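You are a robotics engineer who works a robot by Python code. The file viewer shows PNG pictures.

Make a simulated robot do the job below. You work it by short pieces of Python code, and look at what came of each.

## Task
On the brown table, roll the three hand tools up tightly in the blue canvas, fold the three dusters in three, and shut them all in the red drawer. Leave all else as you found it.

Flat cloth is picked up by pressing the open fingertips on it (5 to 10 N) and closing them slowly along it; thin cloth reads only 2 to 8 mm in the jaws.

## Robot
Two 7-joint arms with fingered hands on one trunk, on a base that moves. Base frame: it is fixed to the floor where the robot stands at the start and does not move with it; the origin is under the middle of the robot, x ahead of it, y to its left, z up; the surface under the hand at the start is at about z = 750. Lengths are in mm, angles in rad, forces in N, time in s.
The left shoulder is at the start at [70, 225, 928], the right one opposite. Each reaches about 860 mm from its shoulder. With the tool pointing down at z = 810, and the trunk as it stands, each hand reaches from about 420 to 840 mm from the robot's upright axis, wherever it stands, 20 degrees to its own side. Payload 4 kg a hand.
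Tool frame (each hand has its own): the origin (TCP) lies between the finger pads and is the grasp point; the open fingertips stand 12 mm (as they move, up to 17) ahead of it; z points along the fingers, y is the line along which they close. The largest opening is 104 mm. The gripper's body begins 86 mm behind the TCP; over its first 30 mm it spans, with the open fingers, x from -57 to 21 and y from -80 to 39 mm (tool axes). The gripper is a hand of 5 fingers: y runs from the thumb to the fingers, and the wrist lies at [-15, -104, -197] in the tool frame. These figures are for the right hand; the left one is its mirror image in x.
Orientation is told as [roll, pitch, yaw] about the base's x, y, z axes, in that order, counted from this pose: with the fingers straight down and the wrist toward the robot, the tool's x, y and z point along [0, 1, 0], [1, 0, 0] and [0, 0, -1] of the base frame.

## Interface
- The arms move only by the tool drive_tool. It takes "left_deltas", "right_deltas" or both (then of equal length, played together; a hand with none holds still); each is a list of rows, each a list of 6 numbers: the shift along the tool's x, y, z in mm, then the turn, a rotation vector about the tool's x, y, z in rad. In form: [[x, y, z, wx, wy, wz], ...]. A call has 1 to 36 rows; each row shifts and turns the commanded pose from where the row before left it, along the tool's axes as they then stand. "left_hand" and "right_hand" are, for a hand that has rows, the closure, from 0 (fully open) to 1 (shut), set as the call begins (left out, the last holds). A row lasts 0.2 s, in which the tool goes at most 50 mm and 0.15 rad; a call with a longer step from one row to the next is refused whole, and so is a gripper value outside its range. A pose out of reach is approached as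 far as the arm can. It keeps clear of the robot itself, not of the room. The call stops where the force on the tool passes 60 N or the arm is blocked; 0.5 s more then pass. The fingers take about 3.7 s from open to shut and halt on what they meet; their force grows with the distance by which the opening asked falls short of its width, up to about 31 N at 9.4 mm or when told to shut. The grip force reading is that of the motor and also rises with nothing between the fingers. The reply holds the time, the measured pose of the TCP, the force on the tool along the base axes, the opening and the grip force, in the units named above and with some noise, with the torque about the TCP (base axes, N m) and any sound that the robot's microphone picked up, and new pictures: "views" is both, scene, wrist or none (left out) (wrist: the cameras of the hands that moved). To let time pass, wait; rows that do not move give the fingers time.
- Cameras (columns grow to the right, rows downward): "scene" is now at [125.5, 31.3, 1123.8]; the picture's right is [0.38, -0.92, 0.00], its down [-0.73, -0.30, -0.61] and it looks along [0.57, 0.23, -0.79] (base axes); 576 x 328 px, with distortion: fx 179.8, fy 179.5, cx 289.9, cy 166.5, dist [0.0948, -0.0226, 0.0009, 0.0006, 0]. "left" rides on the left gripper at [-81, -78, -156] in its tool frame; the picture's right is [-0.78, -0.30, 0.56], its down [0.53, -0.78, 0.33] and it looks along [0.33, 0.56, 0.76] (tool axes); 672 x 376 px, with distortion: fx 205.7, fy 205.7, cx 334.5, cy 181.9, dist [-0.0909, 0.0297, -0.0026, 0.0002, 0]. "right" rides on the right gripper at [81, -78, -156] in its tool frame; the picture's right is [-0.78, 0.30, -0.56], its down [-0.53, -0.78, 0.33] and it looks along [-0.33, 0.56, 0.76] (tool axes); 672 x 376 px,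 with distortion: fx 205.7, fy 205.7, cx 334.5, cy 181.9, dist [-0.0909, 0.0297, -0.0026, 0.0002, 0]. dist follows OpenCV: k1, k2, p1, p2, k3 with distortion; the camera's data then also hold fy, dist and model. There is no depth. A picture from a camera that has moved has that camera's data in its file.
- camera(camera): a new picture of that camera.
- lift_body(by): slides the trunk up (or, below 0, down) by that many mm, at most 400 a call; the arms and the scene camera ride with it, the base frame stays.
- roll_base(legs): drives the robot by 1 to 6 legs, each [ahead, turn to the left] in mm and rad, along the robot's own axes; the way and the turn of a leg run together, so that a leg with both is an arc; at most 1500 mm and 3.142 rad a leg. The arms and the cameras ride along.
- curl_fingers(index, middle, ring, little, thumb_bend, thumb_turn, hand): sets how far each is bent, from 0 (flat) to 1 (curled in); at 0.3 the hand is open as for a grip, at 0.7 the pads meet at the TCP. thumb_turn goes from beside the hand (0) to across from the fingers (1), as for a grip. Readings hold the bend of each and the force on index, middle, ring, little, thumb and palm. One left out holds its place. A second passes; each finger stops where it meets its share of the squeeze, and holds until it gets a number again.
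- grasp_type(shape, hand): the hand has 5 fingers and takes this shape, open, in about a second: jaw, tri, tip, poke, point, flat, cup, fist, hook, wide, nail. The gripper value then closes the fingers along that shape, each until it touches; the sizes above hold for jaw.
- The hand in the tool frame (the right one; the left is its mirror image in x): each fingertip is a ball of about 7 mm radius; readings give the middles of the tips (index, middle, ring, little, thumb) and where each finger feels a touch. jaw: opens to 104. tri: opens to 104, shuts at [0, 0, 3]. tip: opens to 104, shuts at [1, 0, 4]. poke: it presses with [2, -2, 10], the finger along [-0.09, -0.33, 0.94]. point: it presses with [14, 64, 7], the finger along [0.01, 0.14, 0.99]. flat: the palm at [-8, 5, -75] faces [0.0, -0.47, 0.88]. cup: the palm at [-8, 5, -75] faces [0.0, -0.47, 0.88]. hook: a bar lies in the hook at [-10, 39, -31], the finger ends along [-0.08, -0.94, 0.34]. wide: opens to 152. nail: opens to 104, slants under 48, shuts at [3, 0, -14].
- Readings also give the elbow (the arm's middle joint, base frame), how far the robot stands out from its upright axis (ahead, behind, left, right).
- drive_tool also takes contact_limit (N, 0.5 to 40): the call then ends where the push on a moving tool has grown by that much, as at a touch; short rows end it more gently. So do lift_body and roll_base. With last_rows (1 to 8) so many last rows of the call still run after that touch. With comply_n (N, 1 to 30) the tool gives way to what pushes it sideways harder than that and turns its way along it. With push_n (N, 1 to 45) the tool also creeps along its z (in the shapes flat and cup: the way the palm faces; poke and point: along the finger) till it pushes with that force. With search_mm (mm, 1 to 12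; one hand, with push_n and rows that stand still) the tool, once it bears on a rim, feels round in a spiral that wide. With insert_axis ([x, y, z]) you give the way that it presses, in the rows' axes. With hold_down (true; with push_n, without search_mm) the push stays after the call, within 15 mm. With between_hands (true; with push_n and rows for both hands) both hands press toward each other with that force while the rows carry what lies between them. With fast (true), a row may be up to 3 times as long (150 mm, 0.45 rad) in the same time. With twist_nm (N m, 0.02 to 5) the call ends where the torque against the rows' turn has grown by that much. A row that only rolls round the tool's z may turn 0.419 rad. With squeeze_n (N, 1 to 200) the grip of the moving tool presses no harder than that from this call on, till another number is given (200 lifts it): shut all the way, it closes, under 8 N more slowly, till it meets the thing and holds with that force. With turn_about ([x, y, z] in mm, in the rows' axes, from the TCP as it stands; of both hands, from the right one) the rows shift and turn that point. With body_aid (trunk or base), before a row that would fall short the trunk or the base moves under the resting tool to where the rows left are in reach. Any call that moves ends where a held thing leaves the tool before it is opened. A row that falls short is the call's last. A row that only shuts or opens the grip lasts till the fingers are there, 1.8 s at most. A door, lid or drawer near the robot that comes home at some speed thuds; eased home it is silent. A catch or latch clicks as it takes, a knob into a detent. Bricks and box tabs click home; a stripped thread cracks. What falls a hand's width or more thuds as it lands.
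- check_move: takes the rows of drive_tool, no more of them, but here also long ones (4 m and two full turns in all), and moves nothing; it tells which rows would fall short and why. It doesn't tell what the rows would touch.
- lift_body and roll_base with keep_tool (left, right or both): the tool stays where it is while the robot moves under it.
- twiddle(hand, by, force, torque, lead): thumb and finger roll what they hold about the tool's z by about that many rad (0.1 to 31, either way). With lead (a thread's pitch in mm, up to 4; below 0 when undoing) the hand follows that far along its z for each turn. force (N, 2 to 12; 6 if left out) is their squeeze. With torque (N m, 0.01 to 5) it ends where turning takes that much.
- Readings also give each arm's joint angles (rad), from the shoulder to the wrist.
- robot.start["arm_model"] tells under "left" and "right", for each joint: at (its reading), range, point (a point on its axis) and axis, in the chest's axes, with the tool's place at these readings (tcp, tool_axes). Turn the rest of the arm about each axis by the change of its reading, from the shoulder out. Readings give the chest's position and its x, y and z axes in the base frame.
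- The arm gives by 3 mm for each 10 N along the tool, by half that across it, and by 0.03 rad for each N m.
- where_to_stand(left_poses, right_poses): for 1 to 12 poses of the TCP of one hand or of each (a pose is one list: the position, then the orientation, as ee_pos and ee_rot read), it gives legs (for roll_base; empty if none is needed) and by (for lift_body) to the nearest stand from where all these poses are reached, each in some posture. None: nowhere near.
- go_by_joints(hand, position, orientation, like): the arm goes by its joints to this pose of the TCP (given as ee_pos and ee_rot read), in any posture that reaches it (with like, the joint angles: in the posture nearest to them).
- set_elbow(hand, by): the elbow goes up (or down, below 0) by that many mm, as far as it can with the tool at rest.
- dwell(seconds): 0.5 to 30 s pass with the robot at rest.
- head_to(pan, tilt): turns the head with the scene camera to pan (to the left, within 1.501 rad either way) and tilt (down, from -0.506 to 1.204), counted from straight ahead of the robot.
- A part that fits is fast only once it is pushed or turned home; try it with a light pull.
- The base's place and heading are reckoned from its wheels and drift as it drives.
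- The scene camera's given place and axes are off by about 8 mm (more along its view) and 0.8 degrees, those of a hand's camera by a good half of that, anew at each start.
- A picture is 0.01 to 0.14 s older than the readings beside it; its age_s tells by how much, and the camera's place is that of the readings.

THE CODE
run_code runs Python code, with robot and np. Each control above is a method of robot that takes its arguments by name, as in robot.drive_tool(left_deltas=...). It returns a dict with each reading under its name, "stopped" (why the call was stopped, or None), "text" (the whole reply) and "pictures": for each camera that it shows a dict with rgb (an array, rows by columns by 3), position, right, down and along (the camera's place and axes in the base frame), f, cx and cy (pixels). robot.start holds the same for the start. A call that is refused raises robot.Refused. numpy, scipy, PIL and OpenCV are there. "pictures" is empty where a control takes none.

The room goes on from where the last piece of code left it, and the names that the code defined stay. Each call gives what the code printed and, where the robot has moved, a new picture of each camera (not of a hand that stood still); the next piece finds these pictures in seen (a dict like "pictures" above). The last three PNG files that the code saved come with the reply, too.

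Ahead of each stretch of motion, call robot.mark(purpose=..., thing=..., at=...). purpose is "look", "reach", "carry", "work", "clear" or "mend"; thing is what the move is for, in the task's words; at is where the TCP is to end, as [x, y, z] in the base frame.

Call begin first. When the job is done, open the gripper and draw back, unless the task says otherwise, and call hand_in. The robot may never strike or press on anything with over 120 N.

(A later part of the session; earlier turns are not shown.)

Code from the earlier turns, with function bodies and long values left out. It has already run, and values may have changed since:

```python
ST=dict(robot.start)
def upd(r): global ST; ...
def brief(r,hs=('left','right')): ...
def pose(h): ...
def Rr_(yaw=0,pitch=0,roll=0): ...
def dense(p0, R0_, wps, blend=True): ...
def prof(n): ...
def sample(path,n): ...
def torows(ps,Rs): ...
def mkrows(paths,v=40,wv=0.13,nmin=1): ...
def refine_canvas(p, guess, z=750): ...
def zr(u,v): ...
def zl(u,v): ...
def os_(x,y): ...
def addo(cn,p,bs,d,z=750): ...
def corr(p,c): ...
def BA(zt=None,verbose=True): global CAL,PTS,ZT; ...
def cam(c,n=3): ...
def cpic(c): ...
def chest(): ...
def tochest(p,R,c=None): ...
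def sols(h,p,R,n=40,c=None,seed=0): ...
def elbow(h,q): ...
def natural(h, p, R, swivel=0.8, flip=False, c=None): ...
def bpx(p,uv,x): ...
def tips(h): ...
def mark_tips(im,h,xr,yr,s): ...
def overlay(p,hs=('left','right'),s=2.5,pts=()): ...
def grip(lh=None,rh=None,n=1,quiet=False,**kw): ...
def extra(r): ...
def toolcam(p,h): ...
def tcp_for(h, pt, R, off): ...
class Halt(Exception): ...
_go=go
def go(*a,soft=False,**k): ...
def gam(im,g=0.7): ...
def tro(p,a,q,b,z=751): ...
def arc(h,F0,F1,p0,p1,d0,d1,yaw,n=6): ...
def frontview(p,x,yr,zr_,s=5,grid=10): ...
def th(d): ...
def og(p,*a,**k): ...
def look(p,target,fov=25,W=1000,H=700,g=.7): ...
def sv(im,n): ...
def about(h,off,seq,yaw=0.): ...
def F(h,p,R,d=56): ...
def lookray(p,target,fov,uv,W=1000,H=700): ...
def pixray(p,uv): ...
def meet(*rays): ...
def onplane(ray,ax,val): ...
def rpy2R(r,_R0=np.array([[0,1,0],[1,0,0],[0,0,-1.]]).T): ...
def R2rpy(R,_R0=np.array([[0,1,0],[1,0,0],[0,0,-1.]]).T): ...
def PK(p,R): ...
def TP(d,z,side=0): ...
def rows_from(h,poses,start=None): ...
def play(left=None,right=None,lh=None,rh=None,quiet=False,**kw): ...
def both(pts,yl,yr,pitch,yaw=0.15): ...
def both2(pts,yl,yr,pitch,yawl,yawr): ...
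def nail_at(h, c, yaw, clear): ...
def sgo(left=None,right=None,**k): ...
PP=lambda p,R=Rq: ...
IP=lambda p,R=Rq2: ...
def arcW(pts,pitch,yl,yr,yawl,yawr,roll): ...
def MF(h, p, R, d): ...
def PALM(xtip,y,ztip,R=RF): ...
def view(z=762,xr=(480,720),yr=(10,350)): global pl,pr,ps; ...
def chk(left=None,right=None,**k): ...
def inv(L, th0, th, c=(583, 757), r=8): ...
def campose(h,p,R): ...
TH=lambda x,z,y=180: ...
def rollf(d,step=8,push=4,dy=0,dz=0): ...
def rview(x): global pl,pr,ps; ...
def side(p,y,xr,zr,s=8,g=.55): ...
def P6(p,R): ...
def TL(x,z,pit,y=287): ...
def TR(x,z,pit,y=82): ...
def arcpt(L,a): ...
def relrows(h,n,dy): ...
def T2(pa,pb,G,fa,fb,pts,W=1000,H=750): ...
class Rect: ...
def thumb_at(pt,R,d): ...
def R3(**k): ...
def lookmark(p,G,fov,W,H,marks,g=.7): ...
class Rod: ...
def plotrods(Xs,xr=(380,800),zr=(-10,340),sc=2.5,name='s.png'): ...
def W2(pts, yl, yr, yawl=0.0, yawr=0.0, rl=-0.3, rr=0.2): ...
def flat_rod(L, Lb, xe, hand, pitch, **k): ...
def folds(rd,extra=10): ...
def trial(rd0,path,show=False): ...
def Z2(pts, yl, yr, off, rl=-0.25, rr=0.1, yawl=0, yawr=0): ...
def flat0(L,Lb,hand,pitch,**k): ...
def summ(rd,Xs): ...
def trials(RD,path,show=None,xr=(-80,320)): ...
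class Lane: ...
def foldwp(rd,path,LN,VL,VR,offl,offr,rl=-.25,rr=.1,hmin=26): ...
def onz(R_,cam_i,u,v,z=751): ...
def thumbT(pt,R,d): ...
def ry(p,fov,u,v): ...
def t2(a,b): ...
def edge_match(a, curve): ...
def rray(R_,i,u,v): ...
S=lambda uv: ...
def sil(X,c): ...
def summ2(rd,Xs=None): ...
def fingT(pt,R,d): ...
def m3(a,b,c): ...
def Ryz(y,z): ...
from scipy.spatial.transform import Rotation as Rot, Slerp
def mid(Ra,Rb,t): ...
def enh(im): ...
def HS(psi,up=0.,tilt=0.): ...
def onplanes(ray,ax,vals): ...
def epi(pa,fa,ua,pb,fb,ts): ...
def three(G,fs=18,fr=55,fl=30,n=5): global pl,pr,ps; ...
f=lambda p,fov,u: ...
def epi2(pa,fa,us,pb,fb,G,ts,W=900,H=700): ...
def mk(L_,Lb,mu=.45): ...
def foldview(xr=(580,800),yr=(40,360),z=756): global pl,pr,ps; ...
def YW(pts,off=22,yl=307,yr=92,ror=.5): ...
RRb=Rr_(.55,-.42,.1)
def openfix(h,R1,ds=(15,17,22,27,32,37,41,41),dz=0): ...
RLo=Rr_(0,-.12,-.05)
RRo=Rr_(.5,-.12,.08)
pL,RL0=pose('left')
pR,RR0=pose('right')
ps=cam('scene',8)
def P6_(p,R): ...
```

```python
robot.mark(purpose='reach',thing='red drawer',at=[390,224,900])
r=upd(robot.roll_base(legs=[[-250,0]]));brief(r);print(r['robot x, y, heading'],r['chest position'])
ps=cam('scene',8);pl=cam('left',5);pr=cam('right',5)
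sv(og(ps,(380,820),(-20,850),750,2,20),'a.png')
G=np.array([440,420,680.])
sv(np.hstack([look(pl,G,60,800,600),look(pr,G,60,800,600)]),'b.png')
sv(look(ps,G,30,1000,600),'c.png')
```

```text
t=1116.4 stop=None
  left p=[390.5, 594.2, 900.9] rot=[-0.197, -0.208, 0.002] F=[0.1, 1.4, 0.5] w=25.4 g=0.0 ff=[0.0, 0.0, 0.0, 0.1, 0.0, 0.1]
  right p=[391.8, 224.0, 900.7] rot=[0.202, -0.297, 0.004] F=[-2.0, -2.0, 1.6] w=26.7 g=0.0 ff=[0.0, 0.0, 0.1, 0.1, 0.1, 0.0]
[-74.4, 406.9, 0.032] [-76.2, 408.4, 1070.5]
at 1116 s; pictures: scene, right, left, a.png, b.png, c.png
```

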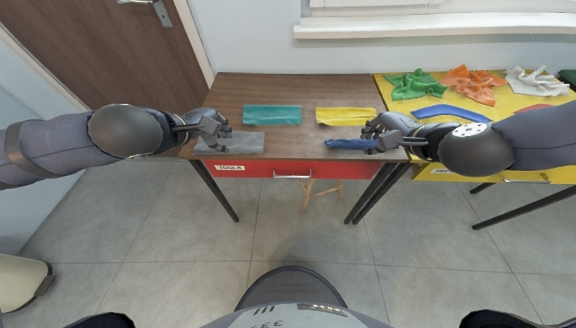

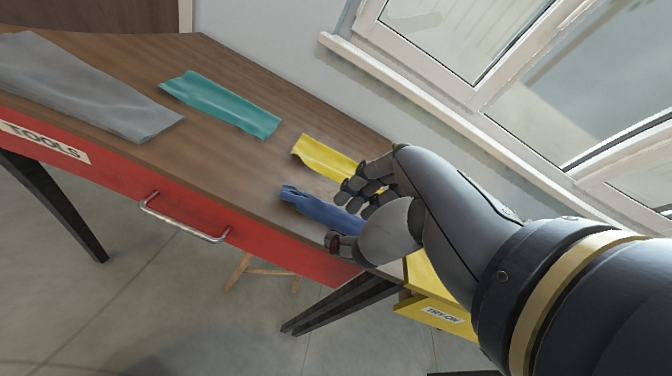

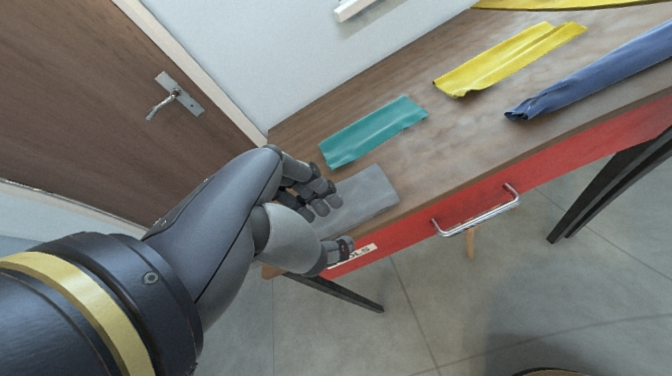

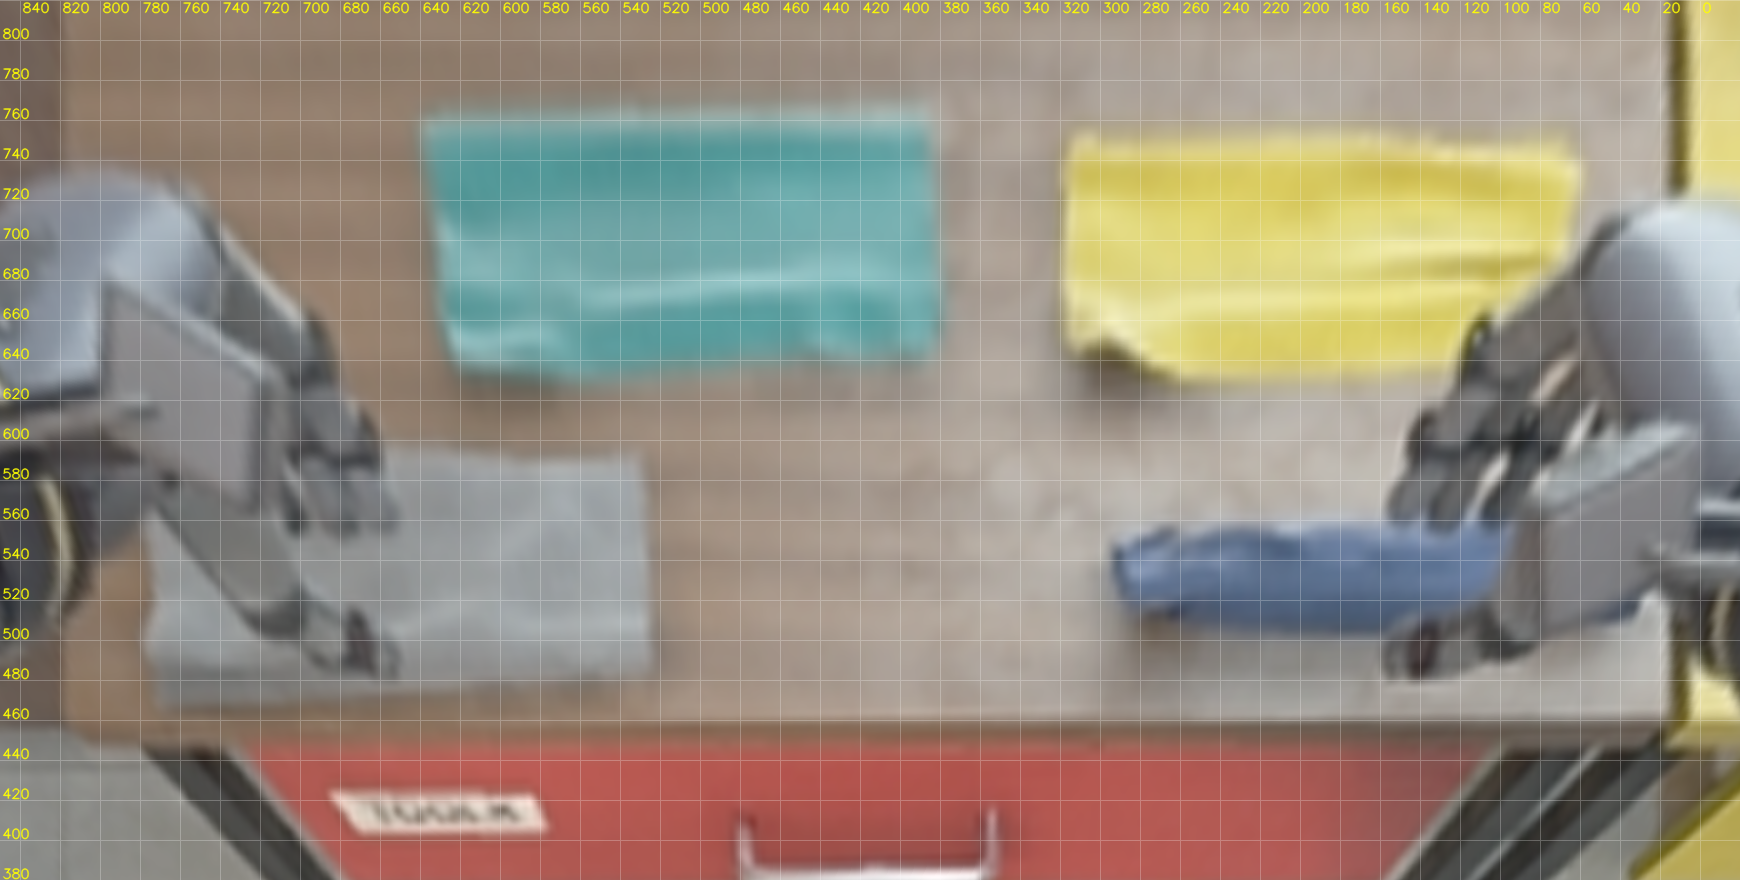

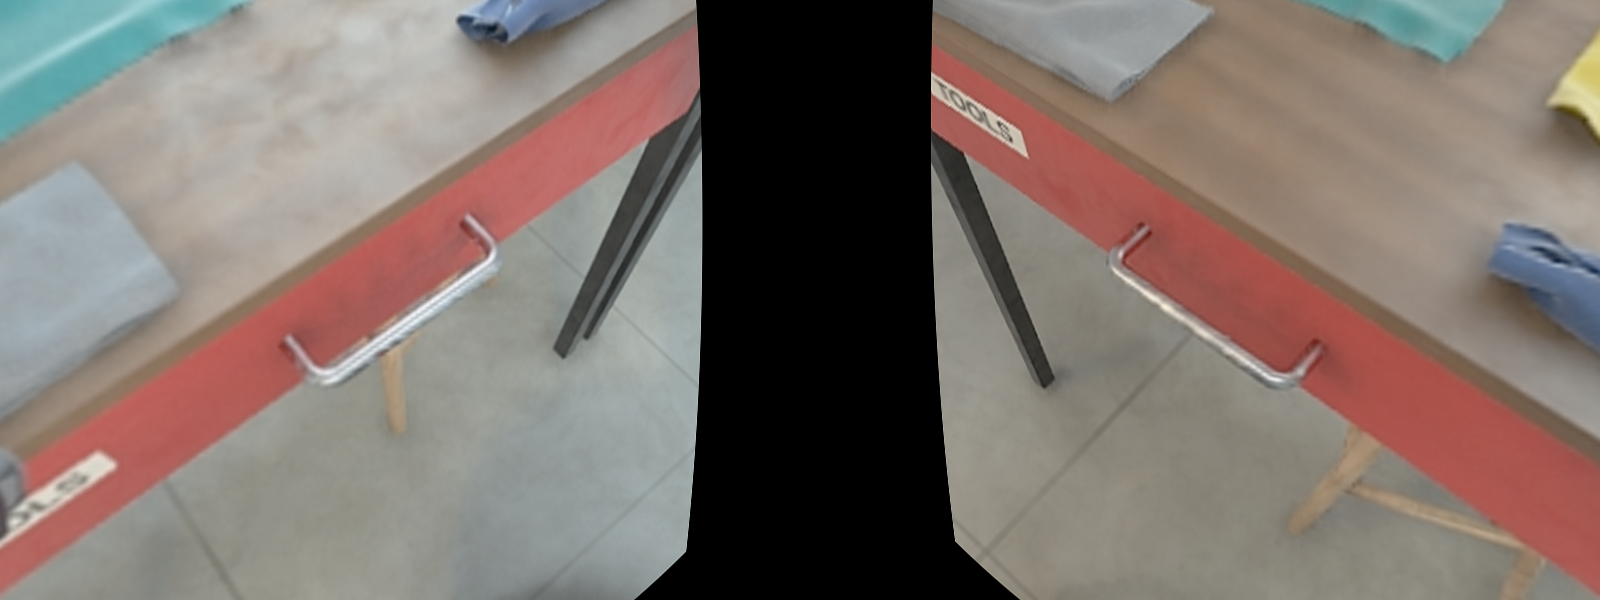

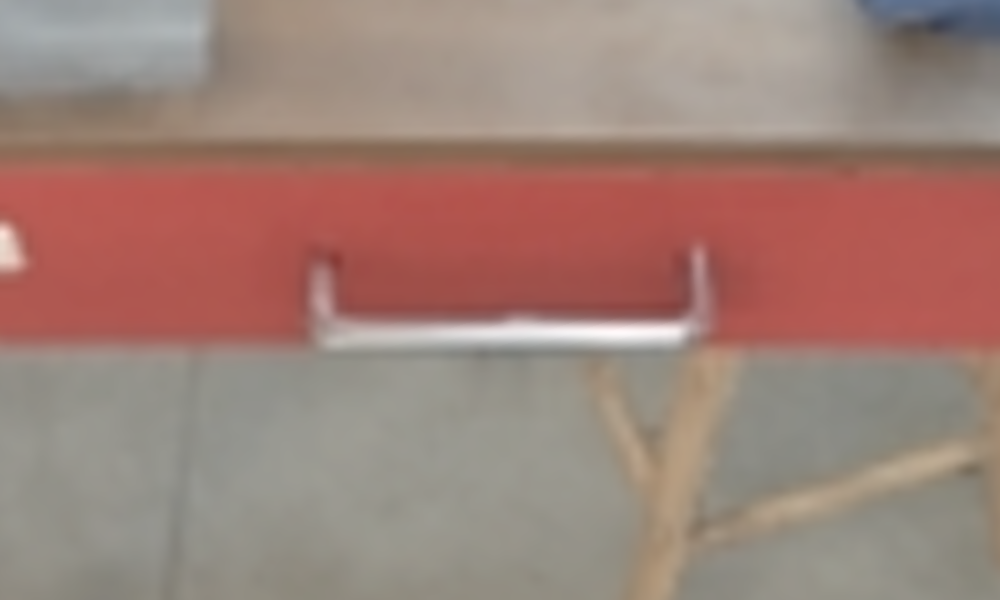

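```python
o=T2(pl,pr,G,60,60,{'rootL':((289,343),(343,231)),'rootR':((469,221),(517,347)),'bendL':((322,377),(315,262)),'bendR':((493,262),(486,380)),'label':((117,462),(228,157))},800,600)
sv(np.vstack([og(pl,(430,600),(20,830),750,2,20),og(pr,(430,600),(20,830),750,2,20)]),'a.png')
for pit in(-.7,-.9):
  for yaw,ro in((0,0),):
    R=Rr_(yaw,pit,ro);B=np.array([425,415,668.])
    W=[((340,330,800),Rr_(0,-.5,.1)),(B-70*R[:,2],R),(B+8*R[:,2],R)]
    print(pit,chk(right=W))
    for x1,p1 in((300,pit),(250,pit),(200,pit),(250,-.3),(150,-.3),(150,0),(100,0.2)):
        print('  ',x1,p1,chk(right=W+[((x1,415,668),Rr_(0,p1,0))])[:150])
```

```text
rootL [462.2 487.8 671.8] [0.2, 0.2]
rootR [460.3 346.2 675.3] [0.3, 0.3]
bendL [431.7 485.  671.9] [0.0, 0.0]
bendR [432.7 349.9 666.2] [2.3, 2.3]
label [464.2 603.8 664.9] [0.0, 0.0]
-0.7 right hand would fall short: row 1, 2, 3, 4, 5, 6, 9, 10, 11, 12 (row 1: joint 4 at its end (1 is at the shoulder); short by 15.0 mm and 0.017 rad; another posture of the arm reaches the last pose; with body_aid the robot looks for a place from which the rows 
   300 -0.7 right hand would fall short: row 1, 2, 3, 4, 5, 6, 9, 10, 11, 12, 13, 15, 16, 17, 18 (row 1: joint 4 at its end (1 is at the shoulder); short by 13.0 
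   250 -0.7 right hand would fall short: row 1, 2, 3, 4, 5, 6, 7, 10, 11, 12, 13, 14, 15, 18, 19, 20, 21, 22, 23 (row 1: joint 4 at its end (1 is at the shoulder)
   200 -0.7 right hand would fall short: row 1, 2, 3, 4, 5, 6, 7, 8, 11, 12, 13, 14, 15, 16, 17, 21, 22, 23, 24, 25, 26, 27, 28 (row 1: joint 4 at its end (1 is a
   250 -0.3 right hand would fall short: row 1, 2, 3, 4, 5, 6, 7, 10, 11, 12, 13, 14, 15, 19, 20, 21, 22, 23 (row 1: joint 4 at its end (1 is at the shoulder); sh
   150 -0.3 right hand would fall short: row 1, 2, 3, 4, 5, 6, 7, 8, 12, 13, 14, 15, 16, 17, 24, 25, 26, 27, 28, 29, 30, 31, 32 (row 1: joint 4 at its end (1 is a
   150 0 right hand would fall short: row 1, 2, 3, 4, 5, 6, 7, 8, 12, 13, 14, 15, 16, 17, 26, 27, 28, 29, 30, 31, 32 (row 1: joint 4 at its end (1 is at the sh
   100 0.2 right hand would fall short: row 1, 2, 3, 4, 5, 6, 7, 8, 12, 13, 14, 15, 16, 17, 18, 29, 30, 31, 32, 33, 34, 35, 36 (row 1: joint 4 at its end (1 is a
-0.9 right hand would fall short: row 1, 2, 3, 4, 5, 6, 7, 8, 12 (row 1: joint 4 at its end (1 is at the shoulder); short by 15.0 mm and 0.017 rad; another posture of the arm reaches the last pose; with body_aid the robot looks for a place from which the rows are i
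   300 -0.9 right hand would fall short: row 1, 2, 3, 4, 5, 6, 7, 8, 10, 11, 12, 13, 15, 16, 17, 18 (row 1: joint 4 at its end (1 is at the shoulder); short by 13
   250 -0.9 right hand would fall short: row 1, 2, 3, 4, 5, 6, 7, 8, 9, 12, 13, 14, 15, 19, 20, 21, 22, 23, 24 (row 1: joint 4 at its end (1 is at the shoulder); 
   200 -0.9 right hand would fall short: row 1, 2, 3, 4, 5, 6, 7, 8, 9, 10, 13, 14, 15, 16, 17, 21, 22, 23, 24, 25, 26, 27, 28, 29 (row 1: joint 4 at its end (1 i
   250 -0.3 right hand would fall short: row 1, 2, 3, 4, 5, 6, 7, 8, 9, 12, 13, 14, 15, 20, 21, 22, 23, 24 (row 1: joint 4 at its end (1 is at the shoulder); shor
   150 -0.3 right hand would fall short: row 1, 2, 3, 4, 5, 6, 7, 8, 9, 12, 13, 14, 15, 16, 17, 18, 26, 27, 28, 29, 30, 31, 32, 33, 34 (row 1: joint 4 at its end 
   150 0 right hand would fall short: row 1, 2, 3, 4, 5, 6, 7, 8, 9, 12, 13, 14, 15, 16, 17, 18, 29, 30, 31, 32, 33, 34 (row 1: joint 4 at its end (1 is at the
   100 0.2 right hand would fall short: row 1, 2, 3, 4, 5, 6, 7, 8, 9, 12, 13, 14, 15, 16, 17, 18, 31, 32, 33, 34, 35, 36 (row 1: joint 4 at its end (1 is at the
at 1116 s; pictures: scene, a.png
```

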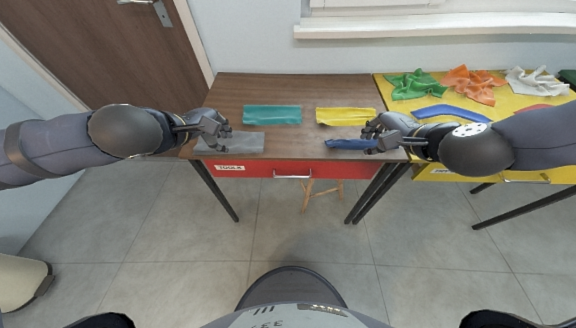

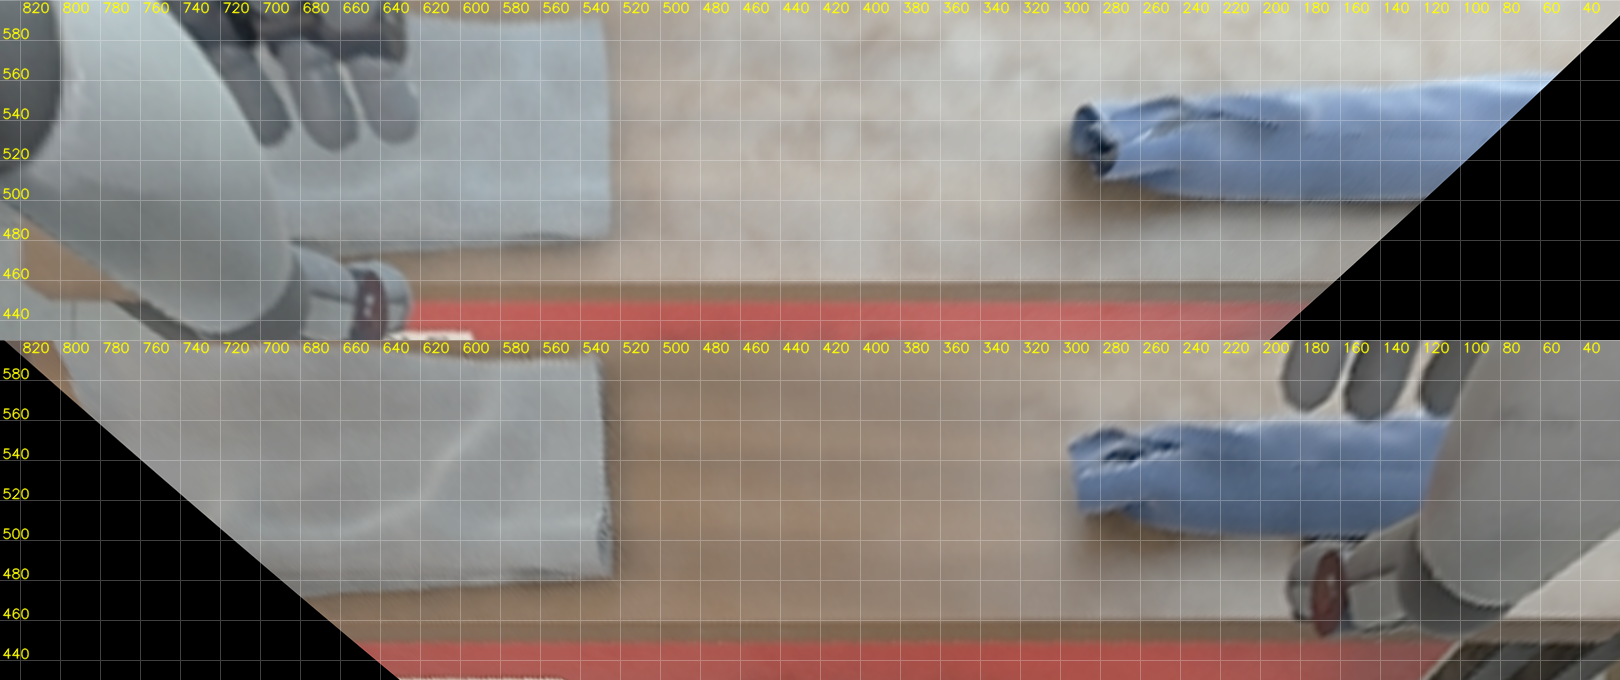

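```python
import re
def chk2(**k):
    import io,contextlib
    with contextlib.redirect_stdout(io.StringIO()) as b:
        c=_go(check=True,**k)
    t=c['text'].split('\n')[0];n=b.getvalue().split(' ')[0]
    return n+' '+re.sub(r'; with body_aid.*','',t)[:210]
for yaw,pit,yb in((0,-.7,415),(.4,-.8,400),(.7,-1.,395),(.9,-1.1,395),(.9,-1.4,395)):
    R=Rr_(yaw,pit,0);B=np.array([427,yb,671.])
    W=[((395,290,790),Rr_(yaw/2,-.4,.1)),(B-55*R[:,2],R),(B+8*R[:,2],R)]
    print(yaw,pit,chk2(right=W,v=45))
    for x1 in(330,280,230,180,110):
        s=chk2(right=W+[((x1,yb,671)+8*R[:,2],R)],v=45);print('   ',x1,s)
        if 'every row' not in s: break
```

```text
0 -0.7 11 right hand would fall short: row 4, 5, 6, 7, 8, 9, 10, 11 (row 4: joint 1, 2 at its end (1 is at the shoulder); short by 15.0 mm and 0.017 rad; another posture of the arm reaches the last pose
    330 14 right hand would fall short: row 4, 5, 6, 7, 8, 9, 10, 13, 14 (row 4: joint 1, 2 at its end (1 is at the shoulder); short by 12.0 mm and 0.017 rad; another posture of the arm reaches the last pose
0.4 -0.8 10 right hand would fall short: row 5, 6, 7, 8, 9, 10 (row 5: joint 1, 2 at its end (1 is at the shoulder); short by 39.0 mm and 0.122 rad; another posture of the arm reaches the last pose
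    330 14 right hand would fall short: row 5, 6, 7, 8, 9, 10, 13, 14 (row 5: joint 1, 2 at its end (1 is at the shoulder); short by 22.0 mm and 0.052 rad; another posture of the arm reaches the last pose
0.7 -1.0 12 right hand would fall short: row 5, 6, 7, 8, 9, 10, 11, 12 (row 5: joint 1, 2 at its end (1 is at the shoulder); short by 15.0 mm and 0.07 rad; another posture of the arm reaches the last pose
    330 16 right hand would fall short: row 5, 6, 7, 8, 9, 10, 11, 12, 15, 16 (row 5: joint 1, 2 at its end (1 is at the shoulder); short by 4.0 mm and 0.017 rad; another posture of the arm reaches the last pose
0.9 -1.1 13 right hand would fall short: row 5, 6, 7, 8, 9, 10, 11, 12, 13 (row 5: joint 1, 2 at its end (1 is at the shoulder); short by 5.0 mm and 0.017 rad; another posture of the arm reaches the last pose
    330 17 right hand would fall short: row 6, 7, 8, 9, 10, 11, 12, 13, 17 (row 6: joint 1, 2 at its end (1 is at the shoulder); short by 15.0 mm and 0.087 rad; another posture of the arm reaches the last pose
0.9 -1.4 15 right hand would fall short: row 5, 6, 7, 8, 9, 10, 11, 12, 13, 14, 15 (row 5: joint 1, 2 at its end (1 is at the shoulder); short by 6.0 mm and 0.035 rad; another posture of the arm reaches the last pose
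    330 19 right hand would fall short: row 6, 7, 8, 9, 10, 11, 12, 13, 14, 15, 16, 19 (row 6: joint 1, 2 at its end (1 is at the shoulder); short by 16.0 mm and 0.105 rad; another posture of the arm reaches the last pose
at 1116 s; pictures: scene
```

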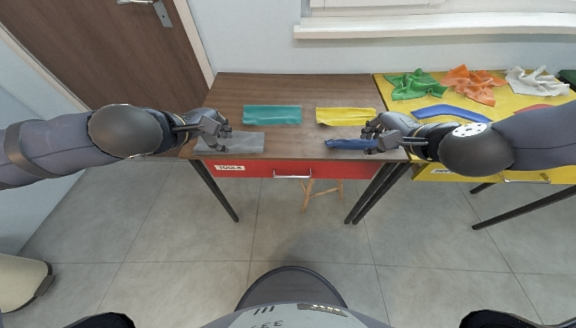

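```python
print(ST['right_joint angles'],ST['right_elbow'],ST['left_joint angles'],ST['left_elbow'])
AMr=robot.start['arm_model'];print(AMr['right'])
def fk(h,q,chest=None,hd=None):
    m=AMr[h];T=np.eye(4);pts=[];axs=[]
    for a,pt,ax,qq in zip(m['at'],m['point'],m['axis'],q):
        pt=np.array(pt);ax=np.array(ax)/np.linalg.norm(ax)
        pts.append(T[:3,:3]@pt+T[:3,3]);axs.append(T[:3,:3]@ax)
        Rj=Rot.from_rotvec(ax*(qq-a)).as_matrix();Tj=np.eye(4);Tj[:3,:3]=Rj;Tj[:3,3]=pt-Rj@pt;T=T@Tj
    p=T[:3,:3]@np.array(m['tcp'])+T[:3,3];R=T[:3,:3]@np.array(m['tool_axes']).T
    c=np.array(ST['chest position'] if chest is None else chest,float);C=np.array(ST['chest axes']).T if hd is None else Rot.from_rotvec([0,0,hd]).as_matrix()
    return C@p+c,C@R,np.array(pts)@C.T+c,np.array(axs)@C.T
for h in('left','right'):
    p,R,pts,axs=fk(h,ST[h+'_joint angles']);print(p.round(),pose(h)[0],np.abs(R-pose(h)[1]).max().round(3),pts.round())
from scipy.optimize import least_squares
def ik(h,p,R,q0,chest=None,hd=None,w=.02):
    rg=np.array(AMr[h]['range']);q0=np.clip(q0,rg[:,0]+.01,rg[:,1]-.01)
    def f(q):
        pp,RR,_,_=fk(h,q,chest,hd);return np.r_[(pp-p)/10,Rot.from_matrix(RR@R.T).as_rotvec()*30,w*(q-q0)]
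    s=least_squares(f,q0,bounds=(rg[:,0],rg[:,1]),max_nfev=60);return s.x,np.linalg.norm(s.fun[:6])
def iks(h,p,R,chest=None,hd=None,n=25,seed=0):
    rg=np.array(AMr[h]['range']);rs=np.random.RandomState(seed);out=[]
    for i in range(n):
        q,er=ik(h,np.array(p,float),R,rg[:,0]+(rg[:,1]-rg[:,0])*rs.uniform(.15,.85,7),chest,hd)
        if er<.1: out.append((np.minimum(q-rg[:,0],rg[:,1]-q).min().round(2),q.round(2),fk(h,q,chest,hd)[2][3].round()))
    out.sort(key=lambda a:-a[0]);return out
for s in iks('right',(427,410,671),Rr_(0,-.7,0))[:8]: print(s)
```

```text
[-0.562, 2.325, 0.3, 2.508, 0.33, -0.819, 2.274] [146.0, -47.0, 1255.0] [1.401, 1.155, -1.405, 2.428, 0.754, -1.21, 1.414] [130.0, 933.0, 1048.0]
{'at': [1.87501, 0.09372, -1.54147, 1.91079, -1.89298, 1.67813, -1.34705], 'range': [[-1.15192, 2.96706], [-0.40143, 2.56563], [-2.56563, 2.56563], [0.03491, 2.51327], [-2.86234, 2.86234], [-2.00713, 2.00713], [-3.00197, 3.00197]], 'point': [[69.9, -155.2, 0.0], [69.9, -225.2, 0.0], [163.9, -234.5, 29.6], [385.0, -236.2, 99.6], [379.5, -135.2, 101.0], [328.8, 69.2, 91.2], [361.8, 69.2, 47.2]], 'axis': [[0.0, -1.0, -0.0002], [0.2997, 0.0002, -0.954], [0.9499, -0.0937, 0.2983], [-0.3022, -0.0294, 0.9528], [-0.2408, 0.9695, -0.0465], [-0.7791, -0.2217, -0.5863], [0.6012, 0.0005, -0.7991]], 'slides': [False, False, False, False, False, False, False], 'tcp': [433.0, 84.3, -106.1], 'tool_axes': [[-0.0001, 1.0, 0.0005], [1.0, 0.0001, -0.0008], [-0.0008, 0.0005, -1.0]]}
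[390. 593. 901.] [390.5 594.2 900.9] 0.001 [[ -10.  565. 1071.]
 [ -12.  635. 1071.]
 [  25.  727. 1064.]
 [ 130.  933. 1049.]
 [ 181.  846. 1054.]
 [ 249.  647. 1066.]
 [ 290.  638. 1031.]]
[392. 224. 901.] [391.8 224.  900.7] 0.001 [[  -2.  255. 1071.]
 [  -0.  185. 1071.]
 [  38.  114. 1128.]
 [ 145.  -48. 1255.]
 [ 187.   18. 1191.]
 [ 237.  169. 1052.]
 [ 281.  178. 1021.]]
(np.float64(0.69), array([ 0.27,  0.29, -1.15,  1.76, -0.95, -1.2 ,  1.45]), array([ 96., 111., 763.]))
(np.float64(0.69), array([ 0.25,  0.28, -1.13,  1.76, -0.96, -1.18,  1.43]), array([ 91., 113., 761.]))
(np.float64(0.67), array([ 0.22,  0.27, -1.1 ,  1.76,  2.16,  1.16, -1.73]), array([ 82., 117., 758.]))
(np.float64(0.61), array([ 0.52,  0.36, -1.45,  1.76, -0.8 , -1.4 ,  1.62]), array([161.,  93., 797.]))
(np.float64(0.6), array([ 0.11,  0.2 , -0.95,  1.76, -1.05, -1.04,  1.33]), array([ 48., 137., 747.]))
(np.float64(0.59), array([ 0.54,  0.36, -1.48,  1.76, -0.78, -1.41,  1.63]), array([167.,  92., 801.]))
(np.float64(0.52), array([ 0.  ,  0.12, -0.82,  1.76, -1.11, -0.91,  1.25]), array([ 15., 162., 741.]))
(np.float64(0.51), array([-0.01,  0.11, -0.81,  1.76,  2.02,  0.9 , -1.9 ]), array([ 13., 164., 741.]))
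at 1116 s; pictures: none, as the robot has not moved
```

```python
robot.mark(purpose='reach',thing='red drawer',at=[432,410,665])
r=upd(robot.set_elbow(hand='right',by=-250));print(r['right_elbow'],r['right_joint angles'],r['stopped'],pose('right')[0])
for yaw,pit,yb in((0,-.7,415),(.4,-.8,400),(.7,-1.,395),(.9,-1.1,395)):
    R=Rr_(yaw,pit,0);B=np.array([427,yb,671.])
    W=[((395,290,790),Rr_(yaw/2,-.4,.1)),(B-55*R[:,2],R),(B+8*R[:,2],R)]
    print(yaw,pit,chk2(right=W,v=45))
    for x1 in(330,280,230,180,110):
        s=chk2(right=W+[((x1,yb,671)+8*R[:,2],R)],v=45);print('   ',x1,s)
        if 'every row' not in s: break
```

```text
[130.0, -115.0, 1114.0] [-1.143, 1.92, 1.023, 2.508, 0.564, -1.052, 1.684] None [392.6 223.9 899.9]
0 -0.7 11 right hand would fall short: row 4, 5, 6, 7, 8, 9, 10, 11 (row 4: joint 1, 2 at its end (1 is at the shoulder); short by 15.0 mm and 0.017 rad; another posture of the arm reaches the last pose
    330 14 right hand would fall short: row 4, 5, 6, 7, 8, 9, 10, 13, 14 (row 4: joint 1, 2 at its end (1 is at the shoulder); short by 12.0 mm and 0.017 rad; another posture of the arm reaches the last pose
0.4 -0.8 10 right hand would fall short: row 5, 6, 7, 8, 9, 10 (row 5: joint 1, 2 at its end (1 is at the shoulder); short by 39.0 mm and 0.122 rad; another posture of the arm reaches the last pose
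    330 14 right hand would fall short: row 5, 6, 7, 8, 9, 10, 13, 14 (row 5: joint 1, 2 at its end (1 is at the shoulder); short by 22.0 mm and 0.052 rad; another posture of the arm reaches the last pose
0.7 -1.0 12 right hand would fall short: row 5, 6, 7, 8, 9, 10, 11, 12 (row 5: joint 1, 2 at its end (1 is at the shoulder); short by 15.0 mm and 0.07 rad; another posture of the arm reaches the last pose
    330 14 right hand would fall short: row 5, 6, 7, 8, 9, 10, 11, 13, 14 (row 5: joint 1, 2 at its end (1 is at the shoulder); short by 19.0 mm and 0.087 rad; another posture of the arm reaches the last pose
0.9 -1.1 13 right hand would fall short: row 5, 6, 7, 8, 9, 10, 11, 12, 13 (row 5: joint 1, 2 at its end (1 is at the shoulder); short by 5.0 mm and 0.017 rad; another posture of the arm reaches the last pose
    330 17 right hand would fall short: row 6, 7, 8, 9, 10, 11, 12, 13, 17 (row 6: joint 1, 2 at its end (1 is at the shoulder); short by 15.0 mm and 0.087 rad; another posture of the arm reaches the last pose
at 1118 s; pictures: scene
```

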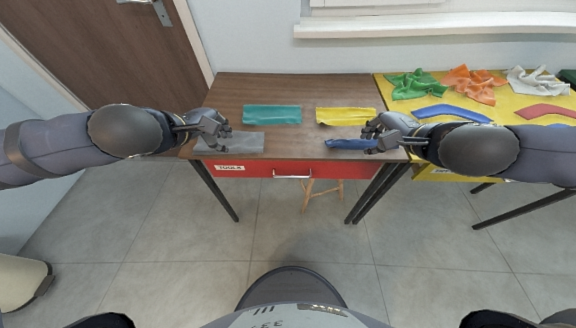

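```python
q0=np.array(ST['right_joint angles'])
def jpath(h,q0,q1,n=9):
    for t in np.linspace(0,1,n):
        p,R,pts,_=fk(h,q0+(q1-q0)*t);print('  ',p.round(),'elb',pts[3].round(),'wr',pts[5].round(),'cam',(p+R@np.array([81 if h=='right' else -81,-78,-156])).round())
for tgt,R in(((370,380,740),Rr_(0,-.6,0)),((370,300,800),Rr_(0,-.4,.1))):
    S=[s for s in iks('right',tgt,R,n=30) if s[1][2]<0 and s[1][5]<0]
    S.sort(key=lambda s:np.abs(s[1]-q0).max())
    for s in (S[0],S[len(S)//2]):
        print(tgt,s);jpath('right',q0,s[1],7)
```

```text
(370, 380, 740) (np.float64(0.35), array([-0.18,  0.1 , -0.74,  2.16, -0.9 , -1.02,  0.82]), array([-43., 165., 743.]))
   [392. 224. 900.] elb [ 131. -116. 1114.] wr [ 238.  169. 1052.] cam [ 269.  272. 1039.]
   [407.  92. 874.] elb [  42. -143. 1073.] wr [ 233.   94. 1014.] cam [287. 185. 992.]
   [380.   9. 819.] elb [ -34. -137. 1005.] wr [208.  51. 955.] cam [275. 130. 925.]
   [346.   2. 743.] elb [-82. -98. 921.] wr [182.  60. 883.] cam [253. 133. 848.]
   [333.  78. 678.] elb [-98. -30. 839.] wr [170. 127. 823.] cam [237. 203. 787.]
   [348. 217. 667.] elb [-81.  61. 775.] wr [172. 238. 803.] cam [230. 324. 773.]
   [368. 383. 737.] elb [-43. 165. 743.] wr [171. 366. 842.] cam [215. 463. 823.]
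(370, 380, 740) (np.float64(0.13), array([-0.44, -0.27, -0.48,  2.16, -0.85, -0.65,  0.41]), array([-119.,  280.,  777.]))
   [392. 224. 900.] elb [ 131. -116. 1114.] wr [ 238.  169. 1052.] cam [ 269.  272. 1039.]
   [402.  90. 871.] elb [  25. -145. 1062.] wr [ 228.   85. 1011.] cam [278. 177. 989.]
   [365.   4. 807.] elb [ -70. -127.  986.] wr [191.  36. 945.] cam [254. 119. 915.]
   [318.   0. 724.] elb [-136.  -65.  902.] wr [152.  47. 867.] cam [218. 124. 831.]
   [297.  82. 655.] elb [-164.   34.  827.] wr [133. 120. 803.] cam [195. 200. 766.]
   [318. 224. 648.] elb [-156.  154.  780.] wr [143. 237. 787.] cam [196. 326. 756.]
   [368. 380. 736.] elb [-120.  279.  777.] wr [171. 365. 841.] cam [216. 461. 821.]
(370, 300, 800) (np.float64(0.05), array([ 0.04,  0.39, -0.57,  2.47, -0.24, -1.41,  0.73]), array([ 34.,  69., 762.]))
   [392. 224. 900.] elb [ 131. -116. 1114.] wr [ 238.  169. 1052.] cam [ 269.  272. 1039.]
   [396. 115. 887.] elb [  54. -141. 1084.] wr [ 227.  112. 1033.] cam [ 277.  204. 1009.]
   [374.  49. 855.] elb [  -7. -143. 1026.] wr [ 208.   80. 1001.] cam [271. 162. 971.]
   [352.  40. 810.] elb [ -42. -120.  950.] wr [193.  82. 962.] cam [260. 160. 929.]
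   [347.  89. 771.] elb [-45. -74. 870.] wr [191. 120. 929.] cam [254. 201. 898.]
   [357. 184. 763.] elb [-17.  -9. 803.] wr [196. 186. 918.] cam [249. 276. 892.]
   [368. 302. 799.] elb [ 33.  71. 762.] wr [196. 267. 939.] cam [233. 366. 921.]
(370, 300, 800) (np.float64(0.05), array([-0.14,  0.03, -0.35,  2.47, -0.26, -1.3 ,  0.31]), array([-25., 180., 740.]))
   [392. 224. 900.] elb [ 131. -116. 1114.] wr [ 238.  169. 1052.] cam [ 269.  272. 1039.]
   [393. 104. 886.] elb [  39. -143. 1073.] wr [ 223.  103. 1032.] cam [ 273.  195. 1006.]
   [364.  32. 849.] elb [ -38. -136. 1002.] wr [198.  66. 995.] cam [260. 148. 962.]
   [334.  24. 796.] elb [-84. -94. 915.] wr [178.  69. 949.] cam [243. 146. 913.]
   [327.  79. 752.] elb [-94. -22. 830.] wr [174. 111. 912.] cam [235. 192. 877.]
   [343. 180. 747.] elb [-71.  74. 767.] wr [185. 183. 905.] cam [236. 273. 877.]
   [369. 302. 800.] elb [-27. 181. 741.] wr [197. 266. 939.] cam [233. 366. 921.]
at 1118 s; pictures: none, as the robot has not moved
```

```python
tgt=(395,330,840);R=Rr_(0,-.35,.1)
S=[s for s in iks('right',tgt,R,n=30) if s[1][2]<0 and s[1][5]<0]
for s in S[:6]: print(s)
q1,er=ik('right',np.array(tgt,float),R,np.array([.6,.7,-1.2,2.3,-.1,-1.5,1.2]));print(q1.round(2),er);jpath('right',q0,q1,7)
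try:
    r=upd(robot.go_by_joints(hand='right',position=[float(a) for a in tgt],orientation=[float(a) for a in R2rpy(R)],like=[float(a) for a in q1]));brief(r,['right']);extra(r);print(r['right_joint angles'],r['right_elbow'])
except robot.Refused as ex: print('refused',ex)
for yaw,pit,yb in((0,-.7,415),(.4,-.8,400),(.7,-1.,395),(.9,-1.1,395)):
    R=Rr_(yaw,pit,0);B=np.array([427,yb,671.])
    W=[((385,370,770),Rr_(yaw/2,-.55,.05)),(B-50*R[:,2],R),(B+8*R[:,2],R)]
    print(yaw,pit,chk2(right=W,v=45))
    for x1 in(330,280,230,180,110):
        s=chk2(right=W+[((x1,yb,671)+8*R[:,2],R)],v=45);print('   ',x1,s)
        if 'every row' not in s: break
```

```text
(np.float64(0.11), array([ 0.46,  0.46, -0.79,  2.41, -0.06, -1.68,  0.95]), array([151.,  56., 806.]))
(np.float64(0.11), array([ 1.1 ,  0.73, -1.44,  2.41,  0.19, -1.63,  1.57]), array([239., -13., 955.]))
(np.float64(0.11), array([ 0.34,  0.33, -0.66,  2.41, -0.13, -1.66,  0.77]), array([124.,  92., 778.]))
(np.float64(0.11), array([ 0.32,  0.31, -0.64,  2.41, -0.15, -1.65,  0.74]), array([118., 100., 773.]))
(np.float64(0.11), array([ 0.04, -0.22, -0.34,  2.41, -0.35, -1.5 ,  0.12]), array([ 31., 266., 751.]))
(np.float64(0.11), array([ 0.42,  0.42, -0.75,  2.41, -0.08, -1.67,  0.89]), array([143.,  67., 796.]))
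[ 0.71  0.62 -1.04  2.41  0.06 -1.68  1.23] 8.719542992312596e-06
   [392. 224. 900.] elb [ 131. -116. 1114.] wr [ 238.  169. 1052.] cam [ 269.  272. 1039.]
   [400. 110. 895.] elb [  62. -139. 1096.] wr [ 232.  115. 1043.] cam [ 289.  204. 1022.]
   [385.  49. 870.] elb [  15. -144. 1042.] wr [ 223.   86. 1019.] cam [296. 162. 997.]
   [376.  54. 831.] elb [   8. -130.  970.] wr [222.  94. 988.] cam [300. 165. 968.]
   [385. 119. 804.] elb [ 43. -98. 904.] wr [233. 139. 967.] cam [306. 217. 950.]
   [397. 221. 808.] elb [111. -49. 864.] wr [242. 213. 969.] cam [300. 302. 953.]
   [395. 330. 840.] elb [194.  12. 866.] wr [230. 295. 987.] cam [266. 395. 967.]
t=1122.0 stop=None
  right p=[394.7, 330.6, 840.0] rot=[0.099, -0.349, 0.0] F=[-0.7, -1.3, -1.5] w=26.7 g=0.0 ff=[0.1, 0.0, 0.1, 0.0, 0.1, 0.0]
   >> stops so far: 1
[0.679, 0.607, -1.014, 2.407, 0.044, -1.679, 1.203] [190.0, 16.0, 859.0]
0 -0.7 7 every row is in reach
    330 9 every row is in reach
    280 13 every row is in reach
    230 16 every row is in reach
    180 21 every row is in reach
    110 25 every row is in reach
0.4 -0.8 8 every row is in reach
    330 10 every row is in reach
    280 13 every row is in reach
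    230 17 every row is in reach
    180 21 every row is in reach
    110 26 every row is in reach
0.7 -1.0 11 every row is in reach
    330 13 every row is in reach
    280 16 every row is in reach
    230 21 every row is in reach
    180 25 every row is in reach
    110 31 every row is in reach
0.9 -1.1 12 every row is in reach
    330 15 every row is in reach
    280 18 every row is in reach
    230 23 every row is in reach
    180 28 every row is in reach
    110 33 every row is in reach
at 1122 s; pictures: scene, right
```

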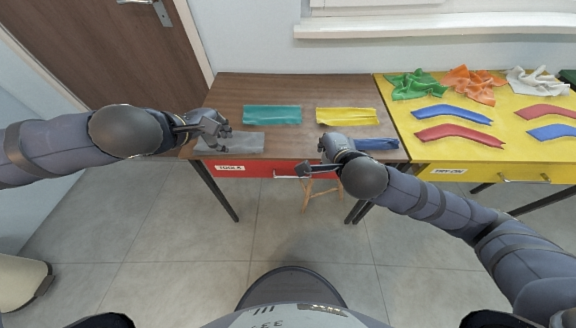

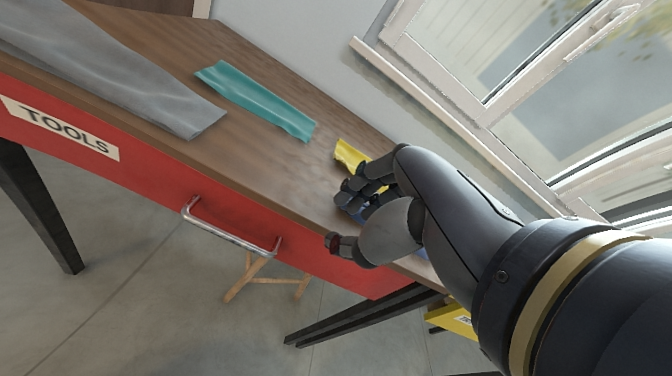

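```python
RB=Rr_(0,-1.0,0);B=np.array([427,428,671.])
print(chk2(right=[((375,385,760),Rr_(0,-.7,.05)),(B-40*RB[:,2],RB),(B+8*RB[:,2],RB),((110,428,671)+8*RB[:,2],RB)],v=45))
r=sgo(right=[((372,385,765),Rr_(0,-.7,.05)),(B-35*RB[:,2],RB)],v=30)
print(ST['right_elbow'])
pr2=cam('right',5);pl=cam('left',5)
G=B.copy()
sv(np.hstack([lookmark(pl,G,30,900,700,[B,B+[0,40,0],B-[0,60,0]]),lookmark(pr2,G,60,900,700,[B,B+[0,40,0],B-[0,60,0]])]),'a.png')
```

```text
29 right hand would fall short: row 29 (row 29: the arm would meet the robot's body; short by 11.0 mm and 0.0 rad; no clear posture reaches the last pose from here; it does with the base -100.0 mm ahead and 0.0 to
t=1124.0 stop=None
  right p=[397.9, 428.0, 690.1] rot=[0.003, -1.002, -0.002] F=[-0.2, -3.0, 0.9] w=26.7 g=0.0 ff=[0.1, 0.0, 0.0, 0.1, 0.0, 0.1]
   >> stops so far: 1
[142.0, 113.0, 781.0]
at 1124 s; pictures: scene, right, a.png
```

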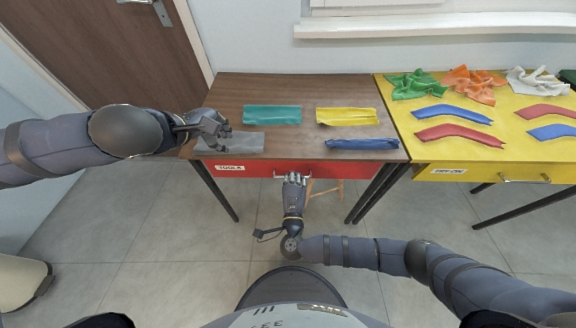

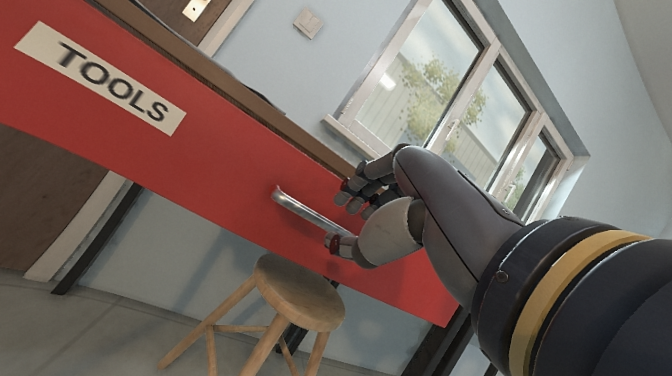

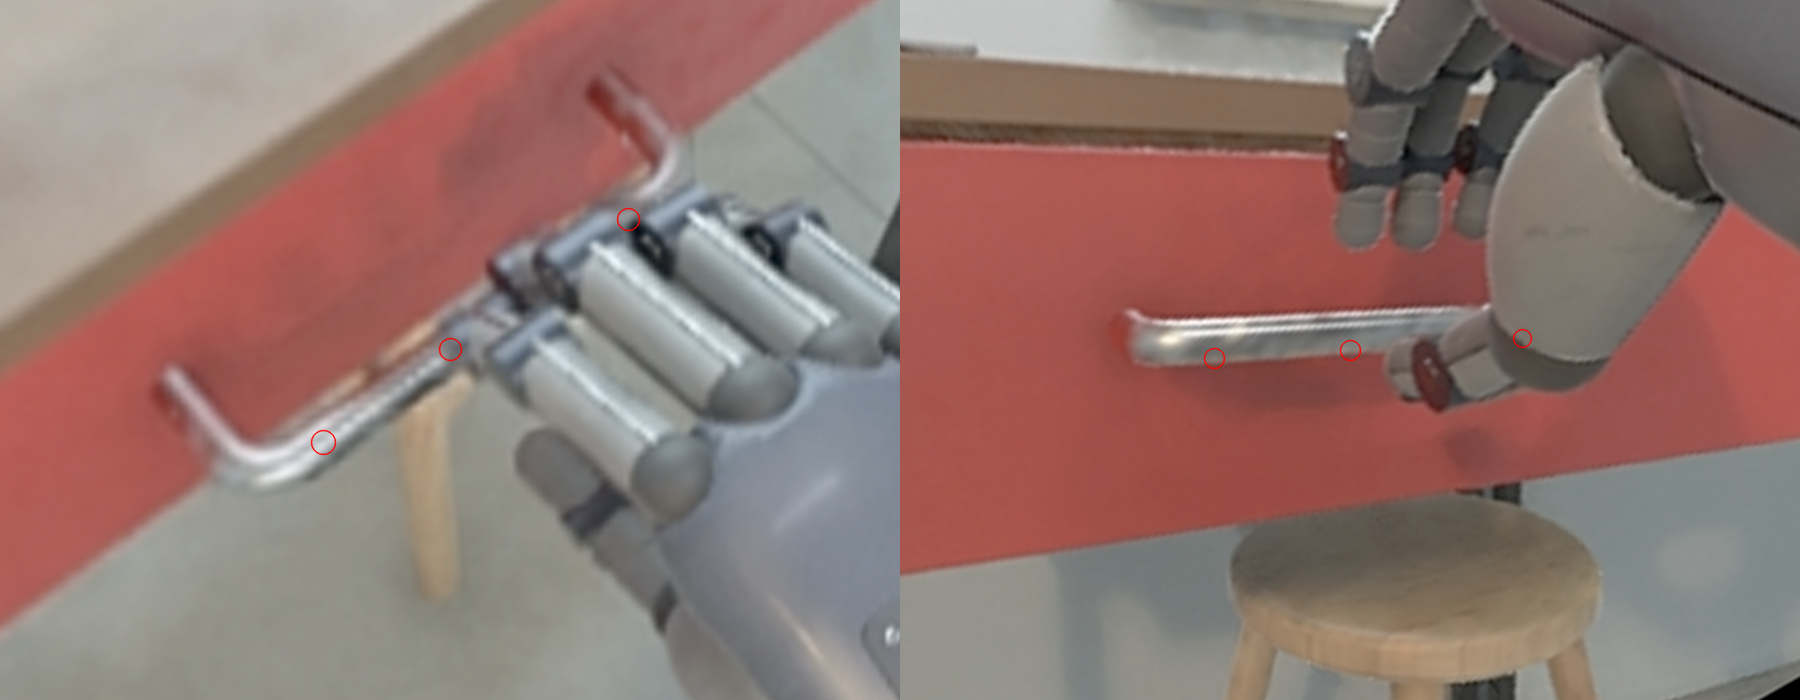

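```python
B=np.array([425.5,428,676.])
r=sgo(right=[(B-22*RB[:,2],RB),(B+7*RB[:,2],RB)],v=12,rh=.71,contact_limit=10)
r=grip(rh=1,n=7,squeeze_n=200)
print(tips('right').round())
pr2=cam('right',5);pl=cam('left',5)
sv(np.hstack([lookmark(pl,G,30,900,700,[B]),lookmark(pr2,G,50,900,700,[B])]),'a.png')
```

```text
t=1125.9 stop=None
  right p=[432.1, 427.4, 672.7] rot=[0.003, -1.0, -0.003] F=[-1.6, -1.4, 0.7] w=29.8 g=0.0 ff=[0.0, 0.1, 0.1, 0.0, 0.1, 0.1]
   >> stops so far: 1
t=1128.8 stop=None
  right p=[434.2, 426.9, 670.2] rot=[-0.018, -0.997, 0.014] F=[3.3, -1.9, 0.7] w=0.0 g=31.1 ff=[16.8, 3.8, 3.6, 6.6, 28.4, 0.0]
   >> left_mean force: [0.91, -0.58, 0.21]
   >> right_mean force: [0.59, -1.59, 0.68]
   >> right_touch: [[7.4, 3.9, -5.8], [-11.0, 2.4, -4.3], [-28.1, 3.6, -4.0], [-42.6, 4.3, -11.0], [0.7, -5.9, -6.6]]
   >> stops so far: 1
[[439. 433. 670.]
 [436. 416. 671.]
 [437. 399. 675.]
 [428. 385. 684.]
 [431. 427. 663.]]
at 1129 s; pictures: scene, right, a.png
```

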